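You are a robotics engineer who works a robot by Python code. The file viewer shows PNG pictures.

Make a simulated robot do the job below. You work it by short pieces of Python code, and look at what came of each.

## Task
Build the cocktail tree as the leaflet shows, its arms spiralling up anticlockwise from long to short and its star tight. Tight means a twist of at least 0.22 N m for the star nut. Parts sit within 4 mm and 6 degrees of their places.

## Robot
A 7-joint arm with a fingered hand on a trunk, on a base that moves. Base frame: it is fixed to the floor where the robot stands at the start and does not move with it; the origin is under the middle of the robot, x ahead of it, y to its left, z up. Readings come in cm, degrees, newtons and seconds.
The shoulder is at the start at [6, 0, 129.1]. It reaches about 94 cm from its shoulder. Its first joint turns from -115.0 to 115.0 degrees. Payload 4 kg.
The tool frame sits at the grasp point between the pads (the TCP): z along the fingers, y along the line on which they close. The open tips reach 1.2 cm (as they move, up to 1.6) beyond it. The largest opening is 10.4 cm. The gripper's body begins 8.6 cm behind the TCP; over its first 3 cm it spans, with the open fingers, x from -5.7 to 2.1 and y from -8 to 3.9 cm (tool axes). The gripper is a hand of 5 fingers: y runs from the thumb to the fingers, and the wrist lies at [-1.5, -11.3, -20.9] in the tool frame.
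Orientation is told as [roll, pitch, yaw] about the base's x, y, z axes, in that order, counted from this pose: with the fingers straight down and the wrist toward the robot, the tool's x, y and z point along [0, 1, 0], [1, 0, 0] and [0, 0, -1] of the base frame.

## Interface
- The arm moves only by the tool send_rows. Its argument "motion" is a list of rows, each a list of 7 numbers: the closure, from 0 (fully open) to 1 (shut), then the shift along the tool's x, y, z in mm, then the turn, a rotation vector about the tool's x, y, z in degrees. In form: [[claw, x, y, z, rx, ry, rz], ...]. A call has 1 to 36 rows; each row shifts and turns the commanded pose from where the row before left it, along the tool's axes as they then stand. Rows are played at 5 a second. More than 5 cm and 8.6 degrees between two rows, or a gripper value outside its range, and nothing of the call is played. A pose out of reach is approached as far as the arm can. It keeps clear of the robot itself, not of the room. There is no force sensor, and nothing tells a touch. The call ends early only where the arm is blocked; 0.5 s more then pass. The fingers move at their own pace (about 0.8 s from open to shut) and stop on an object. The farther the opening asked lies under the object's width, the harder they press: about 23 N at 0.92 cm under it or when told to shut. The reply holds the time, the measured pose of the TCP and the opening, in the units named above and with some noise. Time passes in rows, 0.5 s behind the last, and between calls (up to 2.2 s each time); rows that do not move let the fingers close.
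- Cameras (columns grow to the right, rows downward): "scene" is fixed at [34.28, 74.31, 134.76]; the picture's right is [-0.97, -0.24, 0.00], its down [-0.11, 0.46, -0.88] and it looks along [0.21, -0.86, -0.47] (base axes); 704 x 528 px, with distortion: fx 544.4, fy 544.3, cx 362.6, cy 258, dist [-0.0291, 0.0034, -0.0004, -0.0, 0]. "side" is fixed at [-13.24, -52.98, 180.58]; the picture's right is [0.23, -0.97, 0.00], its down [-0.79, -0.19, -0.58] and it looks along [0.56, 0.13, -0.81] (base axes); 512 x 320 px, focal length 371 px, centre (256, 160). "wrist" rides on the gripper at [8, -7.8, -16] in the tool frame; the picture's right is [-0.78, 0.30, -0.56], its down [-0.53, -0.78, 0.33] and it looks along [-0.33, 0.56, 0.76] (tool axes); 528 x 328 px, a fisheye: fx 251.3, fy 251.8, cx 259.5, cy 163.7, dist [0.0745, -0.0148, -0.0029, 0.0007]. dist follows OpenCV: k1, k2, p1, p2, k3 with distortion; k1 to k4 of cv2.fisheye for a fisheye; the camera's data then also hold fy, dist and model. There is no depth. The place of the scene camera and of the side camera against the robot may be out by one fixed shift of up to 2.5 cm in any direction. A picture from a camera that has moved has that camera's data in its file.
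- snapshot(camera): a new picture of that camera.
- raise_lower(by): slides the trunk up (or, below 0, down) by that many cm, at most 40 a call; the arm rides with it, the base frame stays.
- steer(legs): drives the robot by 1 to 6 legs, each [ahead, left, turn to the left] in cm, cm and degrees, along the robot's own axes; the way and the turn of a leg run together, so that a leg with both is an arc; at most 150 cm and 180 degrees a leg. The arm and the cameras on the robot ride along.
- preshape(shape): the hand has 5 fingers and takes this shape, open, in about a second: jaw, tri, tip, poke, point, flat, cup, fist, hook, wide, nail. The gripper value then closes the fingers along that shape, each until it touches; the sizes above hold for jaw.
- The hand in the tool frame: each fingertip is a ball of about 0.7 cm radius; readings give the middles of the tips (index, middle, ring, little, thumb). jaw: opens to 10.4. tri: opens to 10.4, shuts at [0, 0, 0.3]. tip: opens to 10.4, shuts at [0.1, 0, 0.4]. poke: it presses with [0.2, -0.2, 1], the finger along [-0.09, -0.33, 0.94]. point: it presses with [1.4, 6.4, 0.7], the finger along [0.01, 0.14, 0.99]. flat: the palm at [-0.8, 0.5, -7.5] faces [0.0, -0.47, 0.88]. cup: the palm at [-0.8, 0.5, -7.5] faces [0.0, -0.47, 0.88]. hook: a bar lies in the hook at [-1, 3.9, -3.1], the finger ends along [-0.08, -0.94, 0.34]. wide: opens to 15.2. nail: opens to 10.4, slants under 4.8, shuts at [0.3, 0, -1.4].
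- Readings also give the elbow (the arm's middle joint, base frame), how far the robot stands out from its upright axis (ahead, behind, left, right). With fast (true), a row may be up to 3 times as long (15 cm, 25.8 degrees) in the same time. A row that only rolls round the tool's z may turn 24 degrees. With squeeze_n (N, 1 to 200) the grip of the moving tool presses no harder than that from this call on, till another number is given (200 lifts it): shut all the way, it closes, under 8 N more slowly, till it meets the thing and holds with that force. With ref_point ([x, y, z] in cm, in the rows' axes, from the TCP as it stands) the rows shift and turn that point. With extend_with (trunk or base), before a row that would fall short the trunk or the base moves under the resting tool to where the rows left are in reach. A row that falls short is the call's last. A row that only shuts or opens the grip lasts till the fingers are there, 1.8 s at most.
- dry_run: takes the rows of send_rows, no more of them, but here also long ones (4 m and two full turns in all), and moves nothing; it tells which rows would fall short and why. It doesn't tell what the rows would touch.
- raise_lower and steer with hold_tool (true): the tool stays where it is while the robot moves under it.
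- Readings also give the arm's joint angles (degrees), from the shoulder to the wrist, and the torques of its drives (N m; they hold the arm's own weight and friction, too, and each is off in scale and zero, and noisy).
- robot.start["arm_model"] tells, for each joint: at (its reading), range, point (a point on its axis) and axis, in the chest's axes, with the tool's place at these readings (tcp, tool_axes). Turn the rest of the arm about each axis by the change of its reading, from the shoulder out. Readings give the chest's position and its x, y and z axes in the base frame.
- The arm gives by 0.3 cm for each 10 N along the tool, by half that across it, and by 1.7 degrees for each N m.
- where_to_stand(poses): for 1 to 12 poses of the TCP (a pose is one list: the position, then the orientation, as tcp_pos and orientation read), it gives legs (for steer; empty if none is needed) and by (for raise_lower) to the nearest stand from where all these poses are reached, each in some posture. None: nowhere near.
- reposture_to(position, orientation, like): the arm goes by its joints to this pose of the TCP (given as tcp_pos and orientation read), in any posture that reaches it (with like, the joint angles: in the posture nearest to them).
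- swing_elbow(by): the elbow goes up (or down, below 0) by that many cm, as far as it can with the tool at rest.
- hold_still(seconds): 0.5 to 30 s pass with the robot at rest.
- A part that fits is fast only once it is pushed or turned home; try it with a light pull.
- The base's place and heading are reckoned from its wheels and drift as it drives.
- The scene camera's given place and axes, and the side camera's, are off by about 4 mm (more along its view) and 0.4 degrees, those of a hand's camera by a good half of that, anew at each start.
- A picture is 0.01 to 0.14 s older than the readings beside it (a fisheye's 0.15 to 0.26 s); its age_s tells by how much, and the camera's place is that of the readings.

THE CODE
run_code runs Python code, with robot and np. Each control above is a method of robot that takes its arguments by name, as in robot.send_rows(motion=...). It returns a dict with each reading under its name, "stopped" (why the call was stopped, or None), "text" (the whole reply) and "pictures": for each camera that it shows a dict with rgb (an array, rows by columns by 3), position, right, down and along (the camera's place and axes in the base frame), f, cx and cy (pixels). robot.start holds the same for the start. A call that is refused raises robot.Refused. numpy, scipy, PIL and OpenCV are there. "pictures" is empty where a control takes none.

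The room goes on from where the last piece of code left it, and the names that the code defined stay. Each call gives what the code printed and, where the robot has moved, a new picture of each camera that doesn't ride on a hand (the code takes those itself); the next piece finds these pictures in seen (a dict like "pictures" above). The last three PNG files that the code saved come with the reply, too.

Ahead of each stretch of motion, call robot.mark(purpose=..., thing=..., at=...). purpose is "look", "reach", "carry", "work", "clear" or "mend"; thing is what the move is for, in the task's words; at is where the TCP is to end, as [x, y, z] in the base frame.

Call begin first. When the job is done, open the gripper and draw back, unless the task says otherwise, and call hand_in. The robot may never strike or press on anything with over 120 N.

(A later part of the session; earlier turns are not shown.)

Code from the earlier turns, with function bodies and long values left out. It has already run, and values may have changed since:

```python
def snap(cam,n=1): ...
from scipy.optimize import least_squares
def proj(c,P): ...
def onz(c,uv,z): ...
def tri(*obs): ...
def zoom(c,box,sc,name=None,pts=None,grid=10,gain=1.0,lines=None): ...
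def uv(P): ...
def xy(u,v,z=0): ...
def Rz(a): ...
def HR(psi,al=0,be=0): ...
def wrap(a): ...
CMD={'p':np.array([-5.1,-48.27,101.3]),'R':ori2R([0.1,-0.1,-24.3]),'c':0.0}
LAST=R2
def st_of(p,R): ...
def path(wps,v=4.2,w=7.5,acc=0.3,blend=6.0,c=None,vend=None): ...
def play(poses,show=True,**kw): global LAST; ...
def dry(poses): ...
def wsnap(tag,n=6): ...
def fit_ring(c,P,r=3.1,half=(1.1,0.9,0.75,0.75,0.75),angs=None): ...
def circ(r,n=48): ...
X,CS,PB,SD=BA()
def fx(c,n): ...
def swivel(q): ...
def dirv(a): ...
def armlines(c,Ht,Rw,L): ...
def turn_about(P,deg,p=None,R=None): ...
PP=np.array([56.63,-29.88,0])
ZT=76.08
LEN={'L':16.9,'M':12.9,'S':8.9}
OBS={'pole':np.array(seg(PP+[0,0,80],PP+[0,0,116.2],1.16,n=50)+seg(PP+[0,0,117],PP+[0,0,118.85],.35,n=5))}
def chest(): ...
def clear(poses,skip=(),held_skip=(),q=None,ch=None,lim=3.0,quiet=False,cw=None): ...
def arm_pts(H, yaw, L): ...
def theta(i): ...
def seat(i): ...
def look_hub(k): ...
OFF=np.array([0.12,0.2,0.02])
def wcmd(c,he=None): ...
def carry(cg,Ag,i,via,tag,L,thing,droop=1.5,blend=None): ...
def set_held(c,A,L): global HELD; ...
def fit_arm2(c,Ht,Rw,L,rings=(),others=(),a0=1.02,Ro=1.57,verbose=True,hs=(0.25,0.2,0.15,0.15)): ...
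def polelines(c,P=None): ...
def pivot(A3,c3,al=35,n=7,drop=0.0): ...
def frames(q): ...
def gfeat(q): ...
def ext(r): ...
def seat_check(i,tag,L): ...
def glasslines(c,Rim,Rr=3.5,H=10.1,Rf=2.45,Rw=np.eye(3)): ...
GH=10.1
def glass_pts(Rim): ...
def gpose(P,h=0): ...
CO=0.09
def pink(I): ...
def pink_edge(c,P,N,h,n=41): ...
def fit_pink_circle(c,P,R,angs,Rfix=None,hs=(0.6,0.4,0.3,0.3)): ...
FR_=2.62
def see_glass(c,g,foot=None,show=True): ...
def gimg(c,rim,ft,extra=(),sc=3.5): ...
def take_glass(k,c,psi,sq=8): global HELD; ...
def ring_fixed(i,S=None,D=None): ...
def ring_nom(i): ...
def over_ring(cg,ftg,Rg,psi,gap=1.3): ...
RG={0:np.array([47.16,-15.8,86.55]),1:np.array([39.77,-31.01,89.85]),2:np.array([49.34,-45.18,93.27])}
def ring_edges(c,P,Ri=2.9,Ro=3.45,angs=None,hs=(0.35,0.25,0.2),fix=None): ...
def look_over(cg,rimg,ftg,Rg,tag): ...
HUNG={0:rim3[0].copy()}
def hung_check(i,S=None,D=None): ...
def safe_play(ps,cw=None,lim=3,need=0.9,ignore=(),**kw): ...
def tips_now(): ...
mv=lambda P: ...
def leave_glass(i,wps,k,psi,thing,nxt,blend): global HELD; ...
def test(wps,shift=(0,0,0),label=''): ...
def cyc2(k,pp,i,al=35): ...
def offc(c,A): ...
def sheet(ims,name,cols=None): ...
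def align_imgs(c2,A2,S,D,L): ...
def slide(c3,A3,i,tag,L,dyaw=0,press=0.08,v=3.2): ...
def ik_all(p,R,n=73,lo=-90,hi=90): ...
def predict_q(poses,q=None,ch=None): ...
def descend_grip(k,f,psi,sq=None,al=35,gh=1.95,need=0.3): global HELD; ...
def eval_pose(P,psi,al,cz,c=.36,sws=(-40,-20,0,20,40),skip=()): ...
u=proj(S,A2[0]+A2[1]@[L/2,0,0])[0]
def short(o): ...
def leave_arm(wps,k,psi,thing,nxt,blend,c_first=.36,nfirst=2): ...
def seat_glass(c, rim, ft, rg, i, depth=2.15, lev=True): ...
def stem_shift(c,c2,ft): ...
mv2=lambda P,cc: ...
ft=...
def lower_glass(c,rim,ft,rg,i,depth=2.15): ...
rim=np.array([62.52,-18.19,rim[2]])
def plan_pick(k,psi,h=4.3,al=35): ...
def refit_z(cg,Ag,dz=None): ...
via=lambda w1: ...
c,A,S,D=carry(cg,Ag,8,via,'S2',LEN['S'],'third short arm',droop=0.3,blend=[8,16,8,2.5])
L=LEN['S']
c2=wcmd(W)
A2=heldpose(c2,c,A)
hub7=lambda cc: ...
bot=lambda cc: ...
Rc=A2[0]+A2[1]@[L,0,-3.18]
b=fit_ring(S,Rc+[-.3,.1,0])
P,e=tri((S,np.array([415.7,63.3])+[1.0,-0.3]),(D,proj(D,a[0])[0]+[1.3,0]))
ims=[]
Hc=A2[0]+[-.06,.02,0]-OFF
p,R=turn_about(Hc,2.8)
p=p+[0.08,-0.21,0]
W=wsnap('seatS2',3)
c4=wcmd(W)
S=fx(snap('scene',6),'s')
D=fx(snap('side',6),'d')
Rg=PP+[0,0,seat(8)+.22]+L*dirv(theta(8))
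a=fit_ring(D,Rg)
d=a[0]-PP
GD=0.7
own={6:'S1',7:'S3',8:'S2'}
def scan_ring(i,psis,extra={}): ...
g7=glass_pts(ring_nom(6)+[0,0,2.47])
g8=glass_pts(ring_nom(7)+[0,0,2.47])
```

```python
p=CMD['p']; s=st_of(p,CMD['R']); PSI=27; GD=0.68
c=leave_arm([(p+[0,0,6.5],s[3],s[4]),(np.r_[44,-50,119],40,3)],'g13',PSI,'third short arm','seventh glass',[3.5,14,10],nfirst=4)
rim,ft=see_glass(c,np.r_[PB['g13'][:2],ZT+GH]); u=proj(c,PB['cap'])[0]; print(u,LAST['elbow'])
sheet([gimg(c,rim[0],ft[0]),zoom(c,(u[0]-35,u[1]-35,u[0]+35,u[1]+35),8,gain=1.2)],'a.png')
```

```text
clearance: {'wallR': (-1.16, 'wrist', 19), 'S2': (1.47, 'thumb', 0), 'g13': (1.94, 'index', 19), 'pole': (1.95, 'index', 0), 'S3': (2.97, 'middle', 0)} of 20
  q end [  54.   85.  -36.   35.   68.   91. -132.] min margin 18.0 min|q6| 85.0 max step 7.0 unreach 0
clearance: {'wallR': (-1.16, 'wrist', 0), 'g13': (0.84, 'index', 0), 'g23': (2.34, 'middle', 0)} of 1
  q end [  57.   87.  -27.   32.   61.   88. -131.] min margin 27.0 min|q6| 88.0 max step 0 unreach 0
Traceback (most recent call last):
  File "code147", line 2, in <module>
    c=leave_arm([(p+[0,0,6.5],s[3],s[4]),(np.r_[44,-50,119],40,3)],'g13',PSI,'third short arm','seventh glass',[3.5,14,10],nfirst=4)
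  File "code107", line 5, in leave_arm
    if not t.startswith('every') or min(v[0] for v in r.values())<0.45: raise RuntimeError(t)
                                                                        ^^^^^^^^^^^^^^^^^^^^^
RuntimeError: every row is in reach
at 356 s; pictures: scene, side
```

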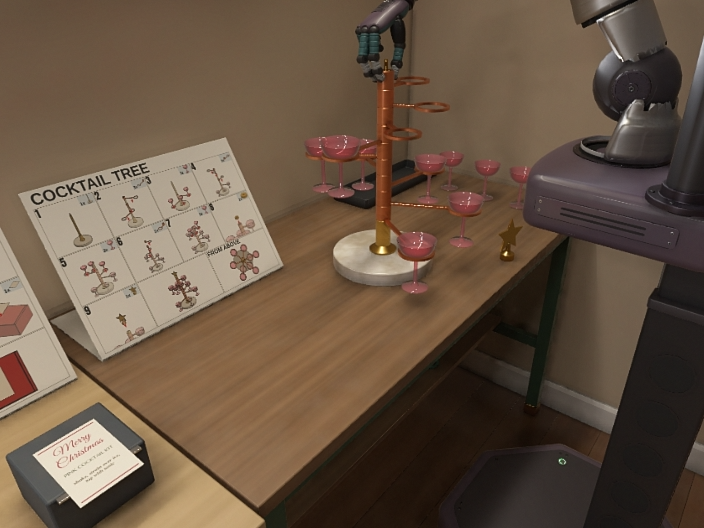

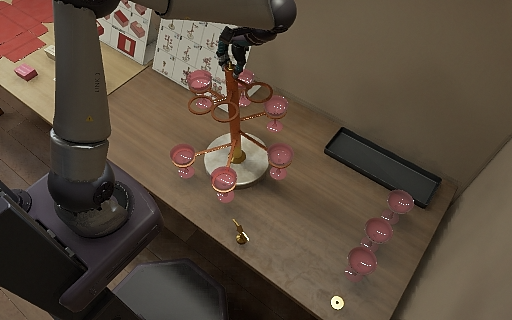

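```python
D=fx(snap('side',8),'d'); S=fx(snap('scene',8),'s')
ln=lambda cc:[proj(cc,np.array([xy(u_,v_,ZT) for v_ in np.linspace(-26,36,10)])) for u_ in (-60,-63)]
sheet([zoom(D,(340,150,512,320),4,gain=1.6,lines=ln(D)),zoom(S,(390,100,600,260),4.2,gain=1.5,lines=ln(S))],'a.png')
for k in ('g13','g23','g33','cap'): print(k,uv(PB[k]))
for k,psis,sk in (('g33',(-45,-40,-36,-32),()),('g23',(0,4,8,12),('g33',)),('g13',(-15,-5,5),('g33','g23'))):
    for psi in psis:
        r=clear([(gpose(PB[k]),HR(psi),CO)],quiet=True,skip=sk+(k,)); print(k,psi,{kk[0]:v[:2] for kk,v in r.items() if v[0]<5},short(eval_pose(gpose(PB[k])+OFF,psi,0,119.7,c=CO,skip=(k,)+sk,sws=(-60,-30,0))))
```

```text
g13 [-50.16  -9.42  86.14]
g23 [-49.62   0.9   86.24]
g33 [-50.51  12.97  86.19]
cap [-50.51 -19.43  77.07]
g33 -45 {'g23': (2.07, 'thumb')} (67.2, (2.1, 'g23', 'thumb'), [(-60, 9.3, 45), (-30, 13.7, 37), (0, 16.6, 31)])
g33 -40 {'g23': (1.86, 'thumb')} (67.8, (1.9, 'g23', 'thumb'), [(-60, 10.3, 48), (-30, 14.2, 41), (0, 16.7, 35)])
g33 -36 {'g23': (1.73, 'thumb')} (68.3, (1.8, 'g23', 'thumb'), [(-60, 11.1, 50), (-30, 14.5, 44), (0, 16.8, 39)])
g33 -32 {'g23': (1.67, 'thumb')} (68.8, (1.7, 'g23', 'thumb'), [(-60, 12.1, 53), (-30, 14.9, 47), (0, 16.7, 43)])
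g23 0 {'wallR': (3.14, 'wrist'), 'g13': (0.77, 'thumb')} (66.6, (0.7, 'g13', 'thumb'), [(-60, 14.6, 78), (-30, 16.7, 69), (0, 16.7, 62)])
g23 4 {'wallR': (2.47, 'wrist'), 'g13': (1.08, 'thumb')} (67.4, (1.0, 'g13', 'thumb'), [(-60, 15.3, 80), (-30, 16.7, 72), (0, 16.7, 66)])
g23 8 {'wallR': (1.84, 'wrist'), 'g13': (1.39, 'thumb')} (68.2, (1.3, 'g13', 'thumb'), [(-60, 16.1, 82), (-30, 16.8, 76), (0, 16.8, 70)])
g23 12 {'wallR': (1.24, 'wrist'), 'g13': (1.74, 'thumb')} (69.0, (1.7, 'g13', 'thumb'), [(-60, 17.0, 84), (-30, 17.0, 79), (0, 17.0, 75)])
g13 -15 {} (59.3, (8.2, 'cap', 'thumb'), [(-60, 14.4, 77), (-30, 21.7, 62), (0, 25.3, 47)])
g13 -5 {'wallR': (3.48, 'wrist')} (61.3, (8.4, 'cap', 'thumb'), [(-60, 15.4, 82), (-30, 21.7, 68), (0, 25.6, 55)])
g13 5 {'wallR': (1.78, 'wrist')} (63.2, (8.8, 'cap', 'thumb'), [(-60, 16.2, 87), (-30, 21.7, 74), (0, 25.8, 63)])
at 356 s; pictures: a.png
```

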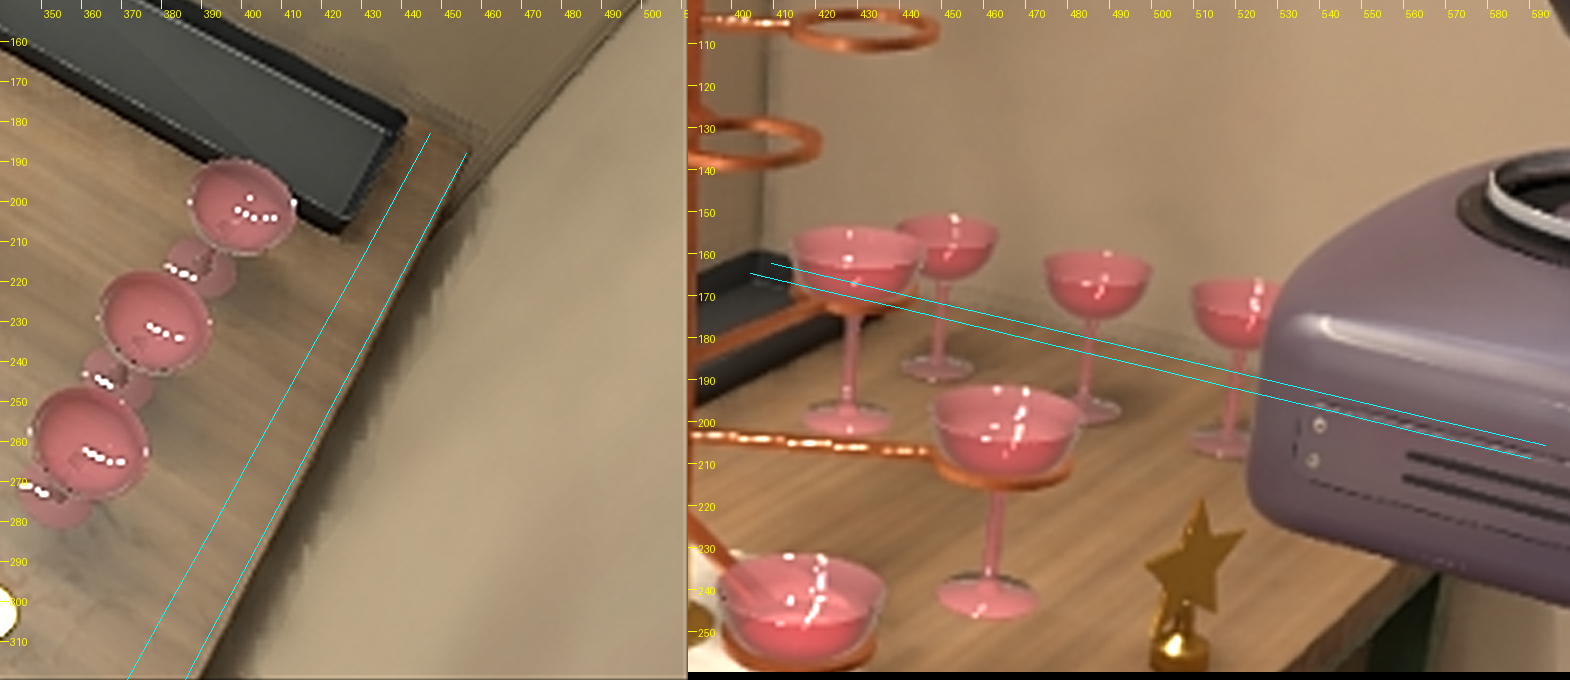

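```python
p=CMD['p']; s=st_of(p,CMD['R']); PSI=-36; GD=0.68
c=leave_arm([(p+[0,0,6.5],s[3],s[4]),(np.r_[53,-56,117],15,3)],'g33',PSI,'third short arm','seventh glass',[3.5,14,10],nfirst=4)
rim,ft=see_glass(c,np.r_[PB['g33'][:2],ZT+GH]); print(LAST['elbow'],swivel(LAST['joint angles']))
gimg(c,rim[0],ft[0]).save('a.png')
```

```text
clearance: {'S2': (1.47, 'thumb', 0), 'pole': (1.96, 'index', 0), 'g33': (2.06, 'index', 19), 'g23': (2.96, 'thumb', 19), 'S3': (2.97, 'middle', 0)} of 20
  q end [ 37.  88. -43.  28.  81.  49. -63.] min margin 25.0 min|q6| 49.0 max step 7.0 unreach 0
clearance: {'g33': (0.99, 'thumb', 0), 'g23': (1.73, 'thumb', 0)} of 1
  q end [ 40.  90. -31.  25.  69.  45. -62.] min margin 23.0 min|q6| 45.0 max step 0 unreach 0
{"joints allow a turn about the tool's z of": [220.0, -70.0]}
t 363.6 n 20 cmd [ 47.76 -81.41  88.75 -36.     0.     0.  ] err [ 0.26  0.2  -0.22] [ 0.44 -0.07 -0.  ] gap 9.51 
   q [36.8, 87.2, -40.8, 30.0, 78.9, 48.5, -63.8] tq [-2.39, -34.62, -1.28, -4.82, 0.68, -0.55, 0.08] chest z 119.83
{"joints allow a turn about the tool's z of": [90.0, -10.0]}
rim (array([ 47.83, -81.33,  86.18]), 3.899, 0.016, 30) foot (array([ 47.85, -81.38,  76.23]), 2.657, 0.025, 41) tilt [-0.1  0.3]
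[32.39, -42.97, 121.35] -41.31501216272309
at 364 s; pictures: scene, side, a.png
```

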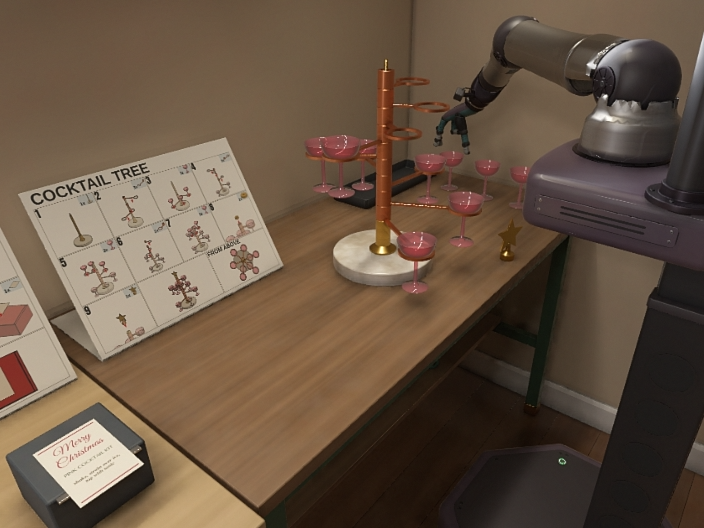

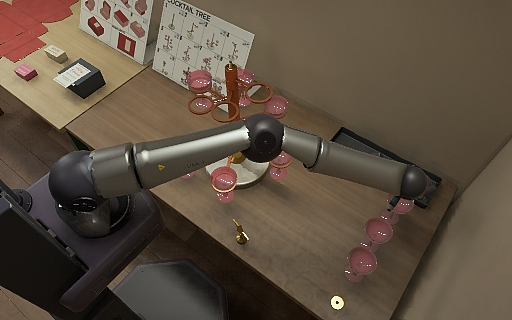

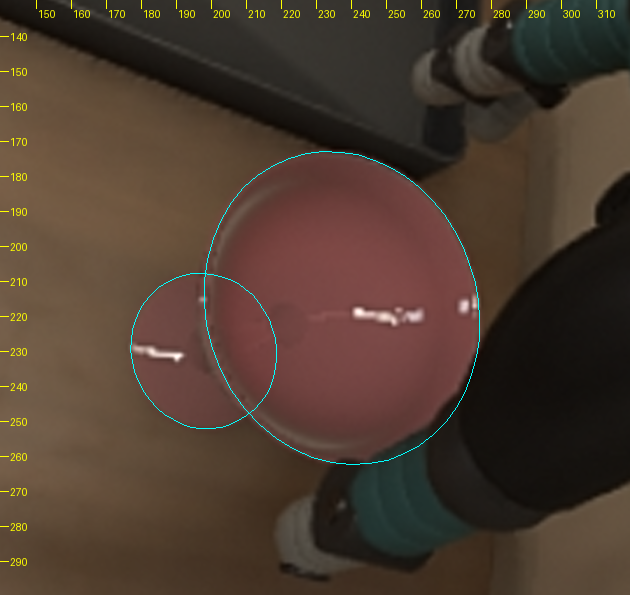

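```python
GD=0.6
cg,rimg,ftg=take_glass('g33',c,PSI,sq=8); GD=0.68
RG[6]=ring_nom(6); PS2=-15
S=fx(snap('scene',4),'s'); D=fx(snap('side',4),'d')
T=over_ring(cg,ftg,RG[6],PS2); print(T)
p=CMD['p']; ps=path([(p+[-0.5,0.8,16],-30,0),(np.r_[45,-52,126],-12,0),(np.r_[46,-28,127],-12,0),(T+[-0.7,0.7,3.5],PS2,0),(T,PS2,0)],v=3.4,acc=0.2,blend=[9,14,6,3])
r=clear(ps,cw=.3,lim=5); print(dry(ps+[(T-[0,0,9.3],HR(PS2),1)])); clear([(T-[0,0,9.3],HR(PS2),1)],cw=CO,lim=5)
for j in range(0,len(ps),3):
    P,R,_=ps[j]; st=st_of(P,R); print(j,st.round(),short(eval_pose(P,st[3],st[4],119.7,sws=(-70,-45,-20,0)))[2])
```

```text
rim (array([ 47.83, -81.33,  86.18]), 3.899, 0.016, 30) foot (array([ 47.85, -81.38,  76.23]), 2.657, 0.025, 41) tilt [-0.1  0.3]
t 364.9 n 4 cmd [ 47.72 -81.56  85.93 -36.     0.     0.  ] err [ 0.38  0.47 -0.25] [ 0.5   0.01 -0.  ] gap 9.51 
   q [38.0, 90.8, -39.9, 26.6, 78.7, 46.9, -63.5] tq [-2.72, -35.03, -1.35, -4.83, 0.76, -0.56, 0.1] chest z 119.83
{"joints allow a turn about the tool's z of": [80.0, -10.0]}
rim (array([ 47.77, -81.35,  86.18]), 3.834, 0.021, 20) foot (array([ 47.71, -81.42,  76.23]), 2.643, 0.018, 40) tilt [0.3 0.4]
t 366.6 n 1 cmd [ 47.72 -81.56  85.93 -36.     0.     0.  ] err [ 0.41  0.49 -0.24] [ 0.44 -0.07 -0.  ] gap 6.99 
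   q [38.0, 90.8, -39.9, 26.7, 78.7, 46.9, -63.6] tq [-1.69, -34.59, -1.75, -4.97, 0.65, -0.44, 0.12] chest z 119.83
{"joints allow a turn about the tool's z of": [80.0, -10.0]}
[[0.73, 4.12, 0.41], [-0.94, 4.28, 0.38], [-2.58, -0.76, -5.57], [-3.52, -0.84, -6.25], [0.07, -4.25, 0.34]]
rim (array([ 47.68, -81.47,  86.18]), 3.953, 0.014, 26) foot (array([ 47.77, -81.49,  76.23]), 2.63, 0.017, 39) tilt [-0.5  0.1]
[ 51.54 -22.56 118.4 ]
clearance: {'table*': (0.45, 'held', 0), 'S1*': (1.07, 'held', 30), 'S3*': (2.57, 'held', 27), 'S2*': (2.87, 'held', 21), 'g23': (2.92, 'thumb', 0), 'S2': (3.39, 'middle', 30), 'pole': (3.91, 'middle', 30), 'pole*': (4.25, 'held', 30), 'g23*': (4.49, 'held', 0)} of 31
  q end [-15. -10.  -9. 125.   2.  28.  -5.] min margin 0.0 min|q6| 28.0 max step 13.0 unreach 0
every row is in reach
clearance: {'S1*': (-0.06, 'held', 0), 'S1': (1.62, 'index', 0), 'S3*': (1.81, 'held', 0), 'S2': (1.84, 'palm', 0), 'S3': (1.94, 'little', 0), 'pole': (2.35, 'palm', 0), 'M3': (3.39, 'middle', 0), 'G6': (3.43, 'index', 0), 'pole*': (3.92, 'held', 0), 'M3*': (3.98, 'held', 0), 'G6*': (4.64, 'held', 0), 'M1*': (4.7, 'held', 0), 'M2*': (4.83, 'held', 0)} of 1
  q end [ -5.   1.   0. 133.  18.   9. -22.] min margin 19.0 min|q6| 9.0 max step 0 unreach 0
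0 [ 48. -82.  86. -36.   0.   0.] [(-70, 10.7, 53), (-45, 13.1, 48), (-20, 15.9, 43), (0, 17.3, 40)]
3 [ 48. -81.  92. -34.   0.   0.] [(-70, 10.6, 59), (-45, 13.8, 52), (-20, 17.3, 46), (0, 19.5, 43)]
6 [ 47. -79. 101. -30.   0.   0.] [(-70, 11.3, 68), (-45, 16.3, 60), (-20, 20.5, 52), (0, 22.7, 47)]
9 [ 47. -73. 109. -25.   0.   0.] [(-70, 13.4, 78), (-45, 19.8, 66), (-20, 24.0, 55), (0, 26.1, 48)]
12 [ 46. -65. 115. -20.   0.   0.] [(-70, 15.3, 87), (-45, 22.9, 72), (-20, 26.7, 58), (0, 28.2, 50)]
15 [ 45. -57. 121. -16.   0.   0.] [(-70, 18.7, 95), (-45, 25.6, 78), (-20, 28.4, 63), (0, 29.1, 53)]
18 [ 45. -48. 125. -13.   0.   0.] [(-70, 23.1, 100), (-45, 27.8, 82), (-20, 29.1, 65), (0, 29.1, 55)]
21 [ 46. -38. 127. -12.   0.   0.] [(-70, 26.7, 100), (-45, 29.1, 80), (-20, 29.1, 63), (0, 29.1, 53)]
24 [ 47. -28. 126. -12.   0.   0.] [(-70, 29.0, 93), (-45, 29.1, 73), (-20, 29.1, 56), (0, 29.1, 47)]
27 [ 51. -22. 121. -15.   0.   0.] [(-70, 26.2, 78), (-45, 26.2, 57), (-20, 26.2, 40), (0, 26.2, 34)]
30 [ 52. -23. 118. -15.   0.   0.] [(-70, 23.3, 74), (-45, 23.3, 53), (-20, 23.3, 35), (0, 23.3, 28)]
at 367 s; pictures: scene, side, a.png
```

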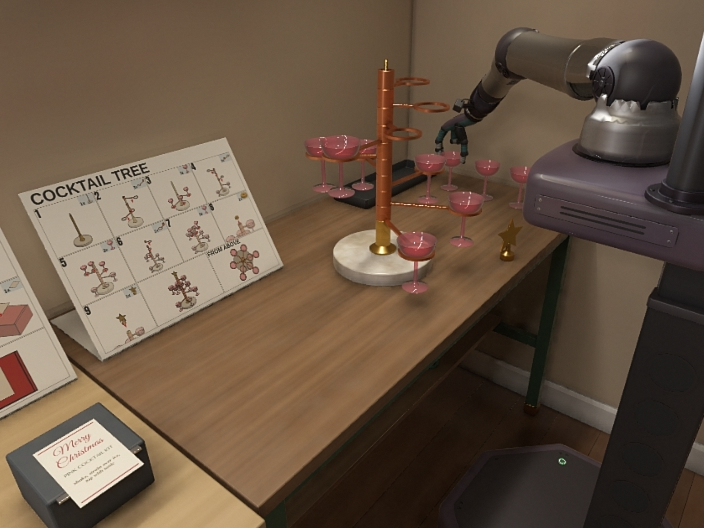

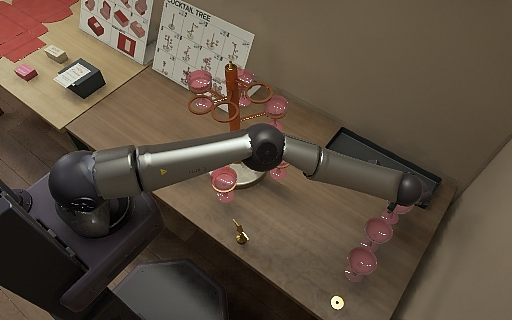

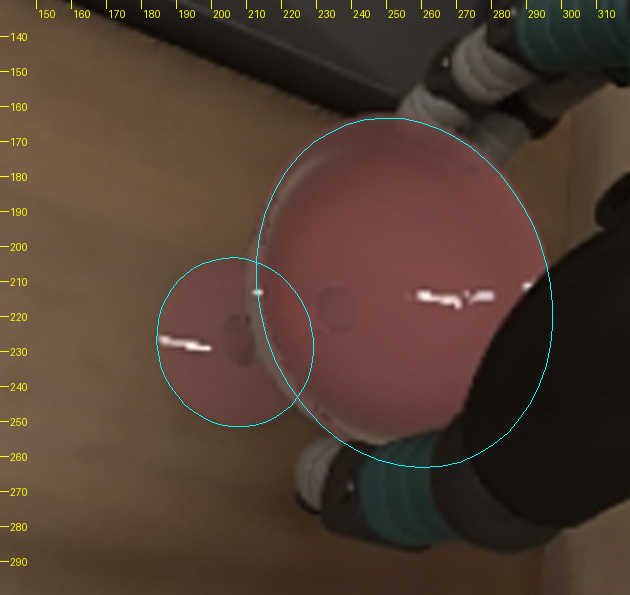

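```python
for PS2 in (18,22,26):
    T=over_ring(cg,ftg,RG[6],PS2); print(PS2); clear([(T-[0,0,9.3-dz],HR(PS2),1) for dz in (0,2,4,6)],cw=CO,lim=2.2)
PS2=22; T=over_ring(cg,ftg,RG[6],PS2)
ps=path([(p+[-0.5,0.8,16],-28,0),(np.r_[45,-52,126],8,0),(np.r_[46.5,-28,127],22,0),(T+[-0.7,0.7,3.5],PS2,0),(T,PS2,0)],v=3.4,acc=0.2,blend=[9,14,6,3])
r=clear(ps,cw=.3,lim=5); print(dry(ps+[(T-[0,0,9.3],HR(PS2),1)]))
print([ (o[0].round().tolist(),round(o[2])) for o in predict_q(ps)[14::3]])
```

```text
18
clearance: {'S1*': (-0.07, 'held', 0), 'S2': (1.29, 'little', 0), 'S3*': (1.42, 'held', 1), 'S1': (1.52, 'middle', 0), 'pole': (1.79, 'little', 0), 'S3': (1.83, 'little', 0)} of 4
  q end [  7.  -1.   0. 123.  44.  41. -79.] min margin 17.0 min|q6| 33.0 max step 6.0 unreach 0
22
clearance: {'S1*': (-0.1, 'held', 0), 'S3*': (1.41, 'held', 1), 'S2': (1.42, 'little', 0), 'S1': (1.52, 'index', 0), 'S3': (1.59, 'thumb', 0), 'pole': (1.88, 'little', 0)} of 4
  q end [  8.   1.   0. 121.  45.  43. -83.] min margin 19.0 min|q6| 37.0 max step 33.0 unreach 0
26
clearance: {'S1*': (-0.11, 'held', 0), 'S3': (1.16, 'thumb', 0), 'S3*': (1.41, 'held', 1), 'S1': (1.51, 'middle', 0), 'S2': (1.59, 'little', 0), 'pole': (2.02, 'little', 0)} of 4
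  q end [-36.   2. -45. 120.  47.  48. -89.] min margin 20.0 min|q6| 40.0 max step 20.0 unreach 0
clearance: {'table*': (0.44, 'held', 0), 'S1*': (1.07, 'held', 30), 'S3*': (2.53, 'held', 27), 'S2*': (2.7, 'held', 21), 'g23': (2.92, 'thumb', 0), 'pole*': (4.24, 'held', 30), 'pole': (4.44, 'little', 30), 'g23*': (4.49, 'held', 0)} of 31
  q end [-48.  -4. -54. 118.  36.  46. -74.] min margin 6.0 min|q6| 46.0 max step 26.0 unreach 0
every row is in reach
[([19.0, 37.0, -42.0, 74.0, 63.0, 76.0, -92.0], -26), ([9.0, 24.0, -46.0, 84.0, 55.0, 79.0, -94.0], -20), ([-3.0, 9.0, -45.0, 95.0, 44.0, 75.0, -89.0], -8), ([-39.0, -9.0, -59.0, 105.0, 28.0, 65.0, -74.0], 10), ([-39.0, -11.0, -45.0, 114.0, 27.0, 53.0, -65.0], 10), ([-43.0, -4.0, -48.0, 118.0, 36.0, 46.0, -73.0], 4)]
at 367 s; pictures: scene, side
```

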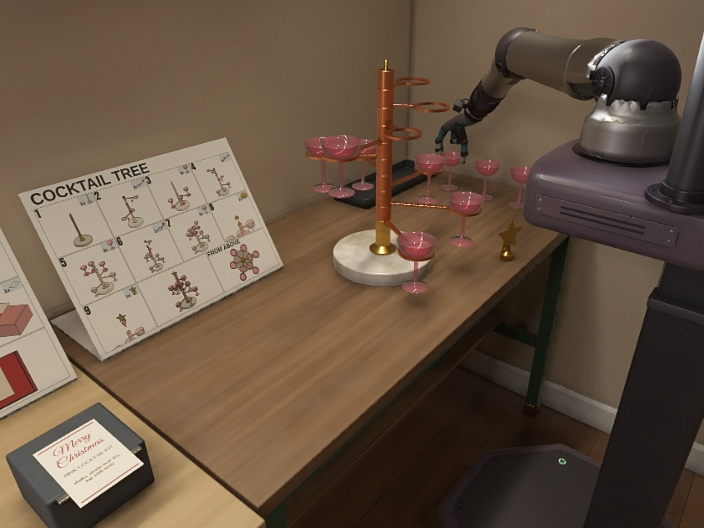

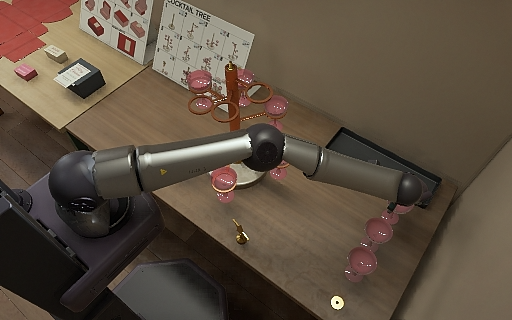

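```python
ps=path([(p+[-0.5,0.8,16],-28,0),(np.r_[46.5,-52,126.5],8,0),(np.r_[48,-28,127],22,0),(T+[-0.7,0.7,3.5],PS2,0),(T,PS2,0)],v=3.4,acc=0.2,blend=[9,14,6,3])
robot.mark(purpose='carry',thing='seventh glass',at=(T-[0,0,9]).round(1).tolist())
safe_play(ps,cw=.3,lim=4); print(LAST['fingertips'],LAST['elbow'],swivel(LAST['joint angles']))
c,rim,ft,rg=look_over(cg,rimg,ftg,RG[6],'g7')
```

```text
clearance: {'table*': (0.44, 'held', 0), 'S1*': (1.07, 'held', 30), 'S3*': (2.55, 'held', 27), 'S2*': (2.58, 'held', 21), 'g23': (2.92, 'thumb', 0)} of 31
  q end [-48.  -4. -54. 118.  36.  46. -74.] min margin 8.0 min|q6| 46.0 max step 23.0 unreach 0
t 374.0 n 31 cmd [ 51.44 -22.58 118.4   22.     0.     0.  ] err [0.03 0.35 0.04] [ 0.37  0.15 -0.  ] gap 6.55 
   q [-24.9, -2.9, -31.1, 118.2, 38.9, 47.2, -75.3] tq [-1.66, -8.67, 0.77, -6.25, 0.85, -0.19, -0.01] chest z 119.72
{"joints allow a turn about the tool's z of": [30.0, -170.0]}
[[0.81, 4.0, 0.34], [-0.84, 4.15, 0.43], [-2.46, -0.46, -6.55], [-3.67, -0.64, -7.04], [0.14, -4.01, 0.3]] [14.35, -12.55, 154.66] 1.7203746703392786
rim (array([ 51.89, -22.51, 118.65]), 3.814, 0.025, 11) foot (array([ 51.69, -22.49, 108.7 ]), 2.673, 0.046, 41) tilt [ 1.2 -0.2]
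slip rim [0.32 0.06 0.  ] foot [0.05 0.02 0.  ] 
ring (array([ 51.19, -22.89, 107.02]), np.float64(3.102425888039459), np.float64(0.02699845510618404), np.int64(13)) expected [ 51.64 -22.51 107.02] foot-ring [0.5  0.4  1.68]
at 374 s; pictures: scene, side, a.png
```

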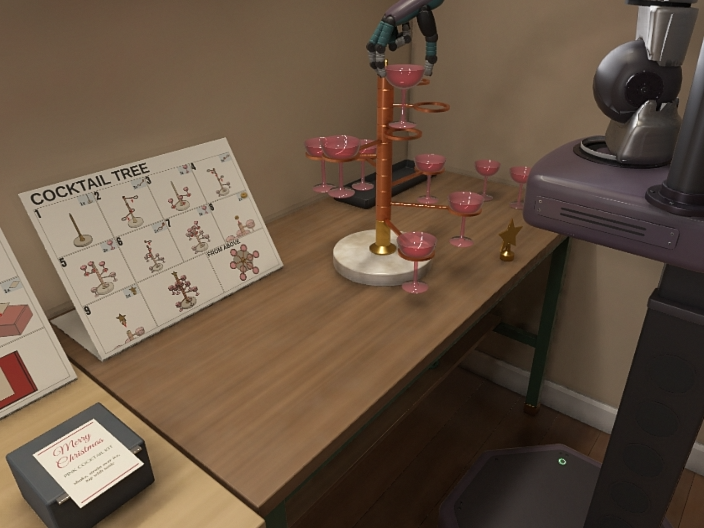

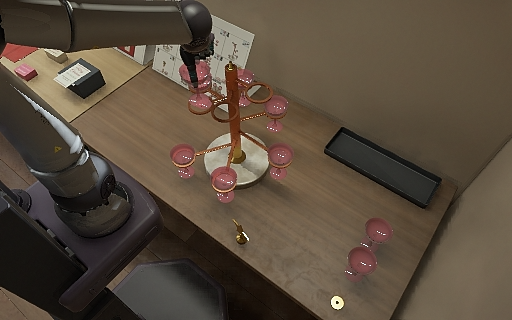

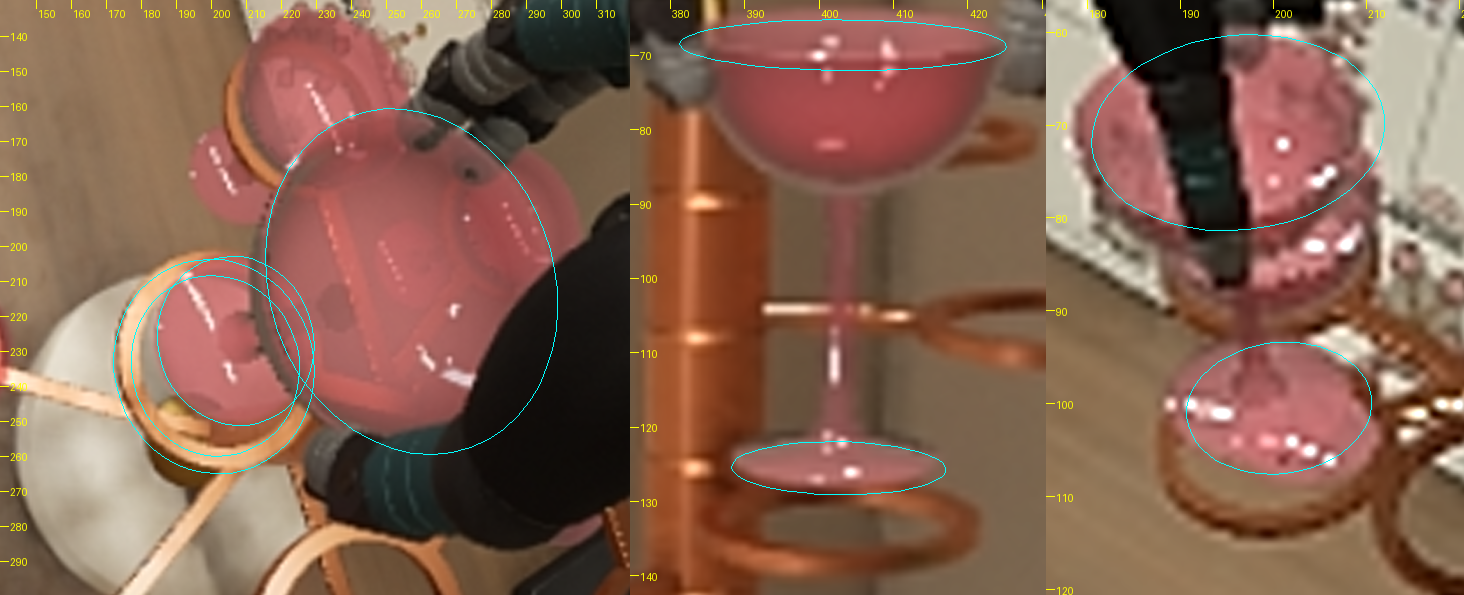

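```python
W=wsnap('g7b',6); c=wcmd(W)
zt=107.02+0.22+0.15
def ring_from_px(c,outer,inner,z):
    Po=np.array([onz(c,np.array(u,float),z) for u in outer]); Pi=np.array([onz(c,np.array(u,float),z) for u in inner]) if len(inner) else np.zeros((0,3))
    s=least_squares(lambda x:np.r_[np.hypot(*(Po[:,:2]-x[:2]).T)-3.45-x[2],np.hypot(*(Pi[:,:2]-x[:2]).T)-2.9-x[2],x[2]*.5],np.r_[Po[:,:2].mean(0),0]); print(s.x,s.fun.round(2)); return np.r_[s.x[:2],z]
P0=onz(c,proj(c,rg+[0,0,.22])[0]+[-1,-1],zt); rg2=ring_edges(c,P0,hs=(0.2,0.15,0.12)); print(P0,rg2)
sheet([zoom(c,(162,192,242,275),9,gain=1.0),zoom(c,(162,192,242,275),9,gain=1.0,lines=[proj(c,np.r_[P0[:2],zt]+circ(r)) for r in (2.9,3.45)]+[proj(c,ft+circ(FR_))])],'a.png')
```

```text
[ 51.12 -22.7  107.39] (array([ 51.25, -23.25, 107.17]), np.float64(3.5253819020891117), np.float64(0.02079193764186045), np.int64(16))
at 374 s; pictures: a.png
```

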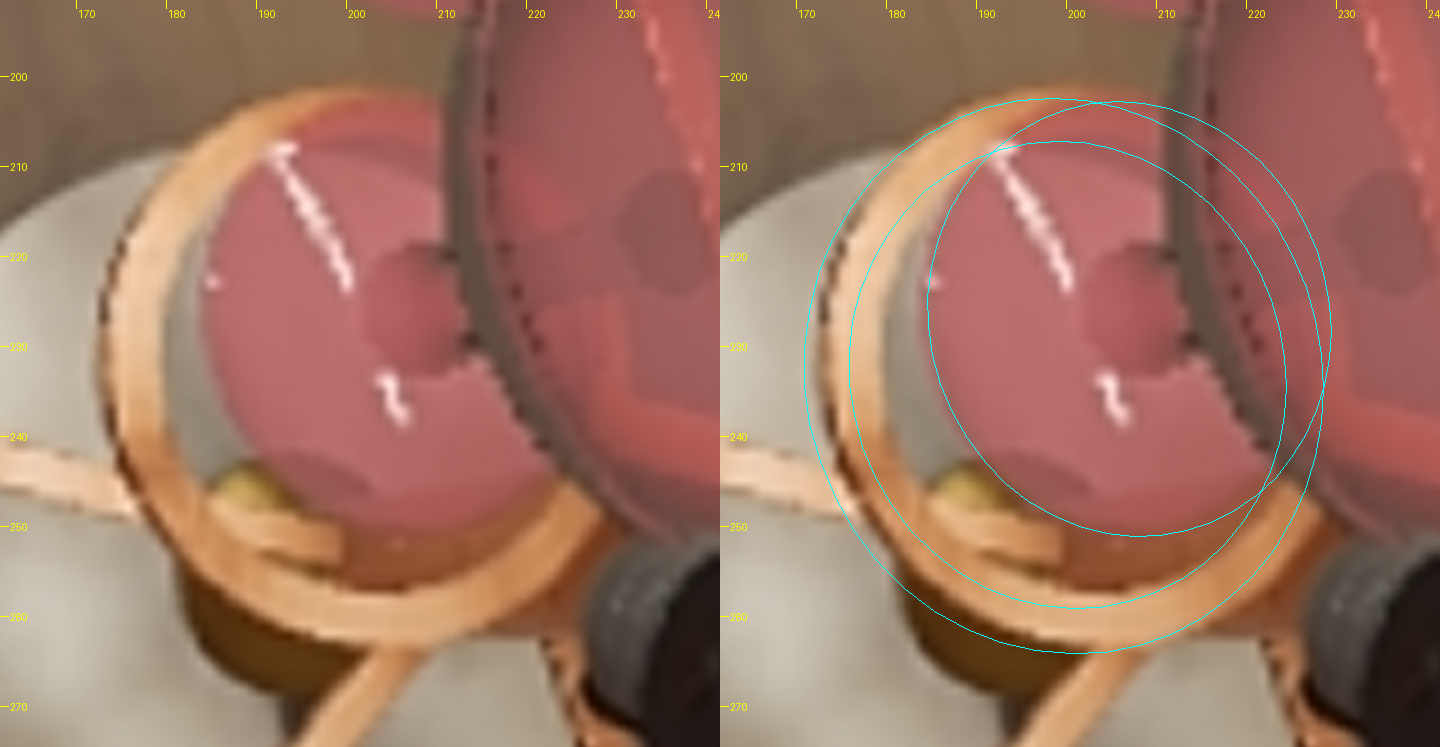

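```python
Rm=ring_from_px(c,[(202,201.2),(186,206.3),(178,215.5),(174,229),(176.5,243.5),(184,254.5),(193,260.8),(204,263),(217,259.5),(225,253)],[(179.7,229),(181.5,241),(187,250),(196,255.8),(204,257.3),(215,254.5),(221,248.5),(183,217),(188,211)],zt)
rim_,ft_=see_glass(c,np.array([51.7,-22.5,118.8]),np.r_[ft[:2],108.85]); print(Rm,ft_[0]-Rm)
gimg(c,np.array([51.68,-22.47,118.8]),ft_[0],[proj(c,Rm+circ(r)) for r in (2.9,3.45)],sc=5).save('a.png')
```

```text
[ 51.5  -22.81  -0.  ] [ 0.02  0.01 -0.    0.02  0.03  0.03  0.05  0.04  0.03  0.06 -0.06 -0.04 -0.01 -0.02 -0.03 -0.03 -0.1  -0.01  0.01 -0.  ]
rim (array([ 51.7, -22.5, 118.8]), 3.82, 9, 0) foot (array([ 51.6 , -22.44, 108.85]), 2.627, 0.043, 41) tilt [ 0.6 -0.4]
[ 51.5  -22.81 107.39] [0.1  0.38 1.46]
at 374 s; pictures: a.png
```

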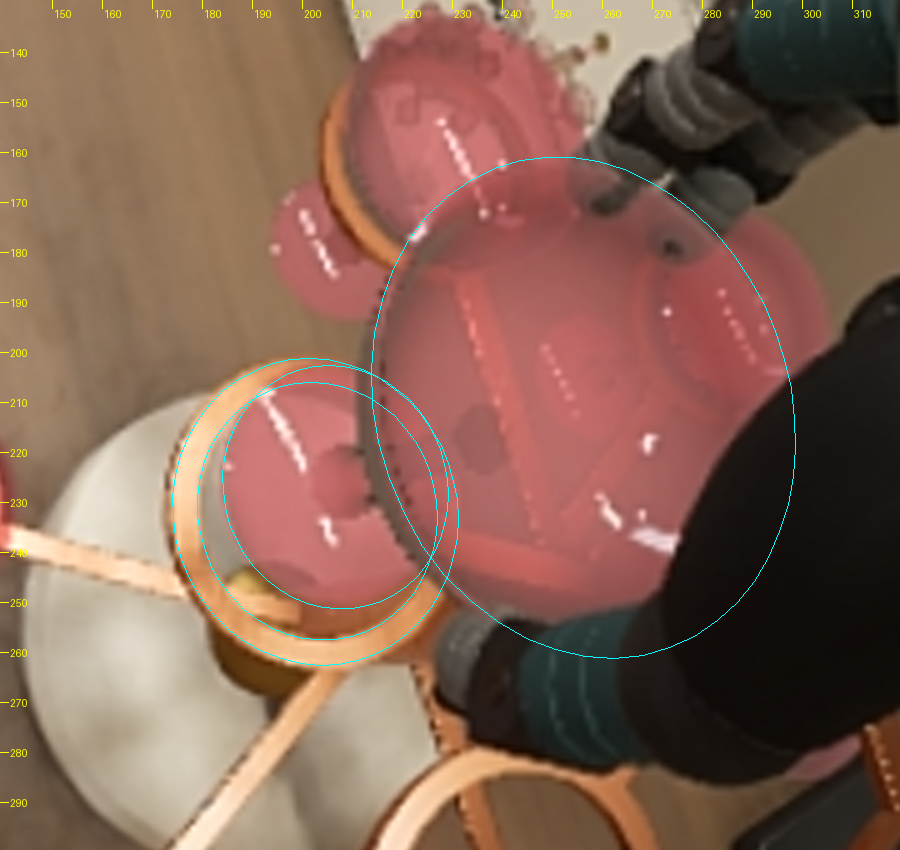

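```python
rg=np.array([51.5,-22.81,107.02]); rim=np.array([51.68,-22.47,118.8]); ft=ft_[0]
rim3,ft3=lower_glass(c,rim,ft,rg,6,depth=2.2); print(LAST['elbow'])
```

```text
t 376.0 n 8 cmd [ 51.35 -22.95 114.67  22.     0.     0.  ] err [0.06 0.3  0.02] [ 0.33  0.24 -0.  ] gap 6.39 
   q [-23.6, 1.5, -32.0, 121.7, 46.7, 44.0, -85.2] tq [-1.33, -8.19, 0.98, -5.37, 0.91, -0.22, 0.07] chest z 119.73
{"joints allow a turn about the tool's z of": [20.0, -180.0]}
rim (array([ 51.65, -22.84, 115.07]), 3.815, 0.015, 11) foot (array([ 51.85, -22.99, 105.12]), 2.629, 0.063, 41) tilt [-1.1  0.9]
slip [0.07 0.01 0.  ] stem px (array([0.83, 0.98], dtype=float32), 0.946)
clearance: {'S1*': (-0.42, 'held', 4), 'S1': (0.52, 'index', 6), 'S3*': (1.01, 'held', 3), 'S2': (1.19, 'little', 6)} of 7
  q end [ -33.   11.  -44.  126.   64.   42. -104.] min margin 21.0 min|q6| 42.0 max step 5.0 unreach 0
t 377.7 n 7 cmd [ 51.26 -22.92 109.07  22.     0.     0.  ] err [0.04 0.38 0.17] [0.41 0.06 0.1 ] gap 6.48 
   q [-20.7, 9.1, -30.6, 125.9, 60.9, 40.3, -101.3] tq [-0.88, -9.94, -0.24, -5.02, 0.6, -0.23, -0.01] chest z 119.73
{"joints allow a turn about the tool's z of": [30.0, -190.0]}
[[0.81, 4.0, 0.34], [-0.84, 4.15, 0.43], [-2.46, -0.46, -6.55], [-3.67, -0.64, -7.04], [0.01, -3.99, 0.31]] [-2.67  2.6   4.77 -0.31 -0.09 -0.25]
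rim (array([ 51.59, -22.87, 109.47]), 3.82, 0.033, 16) foot (array([ 51.51, -23.  ,  99.52]), 2.624, 0.034, 38) tilt [0.5 0.8]
slip [ 0.09 -0.06  0.  ] [ 0.09 -0.23  0.  ]
[21.52, -12.69, 154.47]
at 378 s; pictures: scene, side, a.png
```

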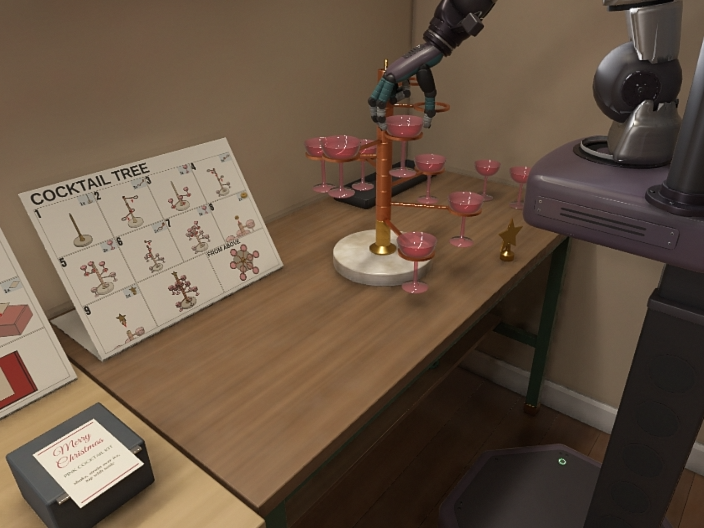

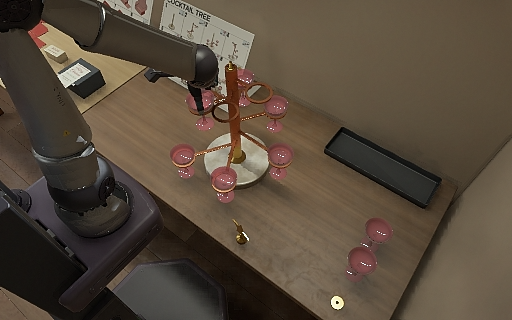

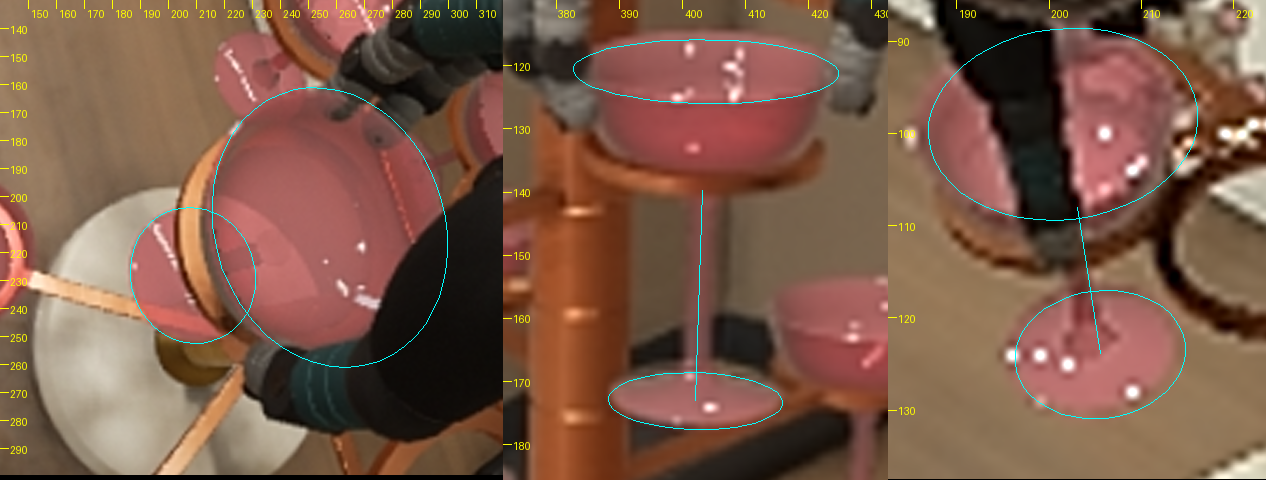

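```python
HUNG[6]=HUNG[6]+[0,0.25,0.1]
p=CMD['p']; PSI=8
c=leave_glass(6,[(p+[-0.3,0.3,12],22,0),(np.r_[44,-42,121],15,0)],'g23',PSI,'seventh glass','eighth glass',[5,12,10])
rim,ft=see_glass(c,np.r_[PB['g23'][:2],ZT+GH]); sheet([gimg(c,rim[0],ft[0],sc=2.8)]+hung_check(6),'a.png'); print(LAST['elbow'])
u=proj(c,PB['cap'])[0]; print(u)
```

```text
clearance: {'G7': (0.51, 'index', 0), 'S2': (1.27, 'little', 0), 'S3': (1.42, 'thumb', 0), 'pole': (1.74, 'little', 0), 'wallR': (1.84, 'wrist', 20), 'S1': (1.87, 'index', 0), 'g23': (1.96, 'index', 21), 'g13': (2.62, 'thumb', 21)} of 22
  q end [  57.   84.   -0.   28.   39.   72. -104.] min margin 15.0 min|q6| 40.0 max step 25.0 unreach 0
clearance: {'g23': (0.87, 'index', 0), 'g13': (1.39, 'thumb', 0), 'wallR': (1.84, 'wrist', 0)} of 1
  q end [  52.   90.  -26.   25.   66.   76. -108.] min margin 23.0 min|q6| 76.0 max step 0 unreach 0
{"joints allow a turn about the tool's z of": [30.0, -190.0]}
t 384.3 n 22 cmd [ 37.1  -75.67  88.75   8.     0.     0.  ] err [ 0.31  0.19 -0.35] [ 0.31 -0.06  0.1 ] gap 9.53 
   q [48.4, 86.4, -34.4, 29.8, 74.6, 78.6, -109.0] tq [-2.2, -33.73, -0.82, -4.64, 0.97, 0.21, 0.05] chest z 119.73
{"joints allow a turn about the tool's z of": [90.0, -10.0]}
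rim (array([ 37.02, -75.8 ,  86.18]), 3.966, 0.025, 38) foot (array([ 37.16, -75.8 ,  76.23]), 2.67, 0.038, 37) tilt [-0.8 -0.1]
[26.16, -45.59, 121.85]
[ 39.61 338.32]
at 384 s; pictures: scene, side, a.png
```

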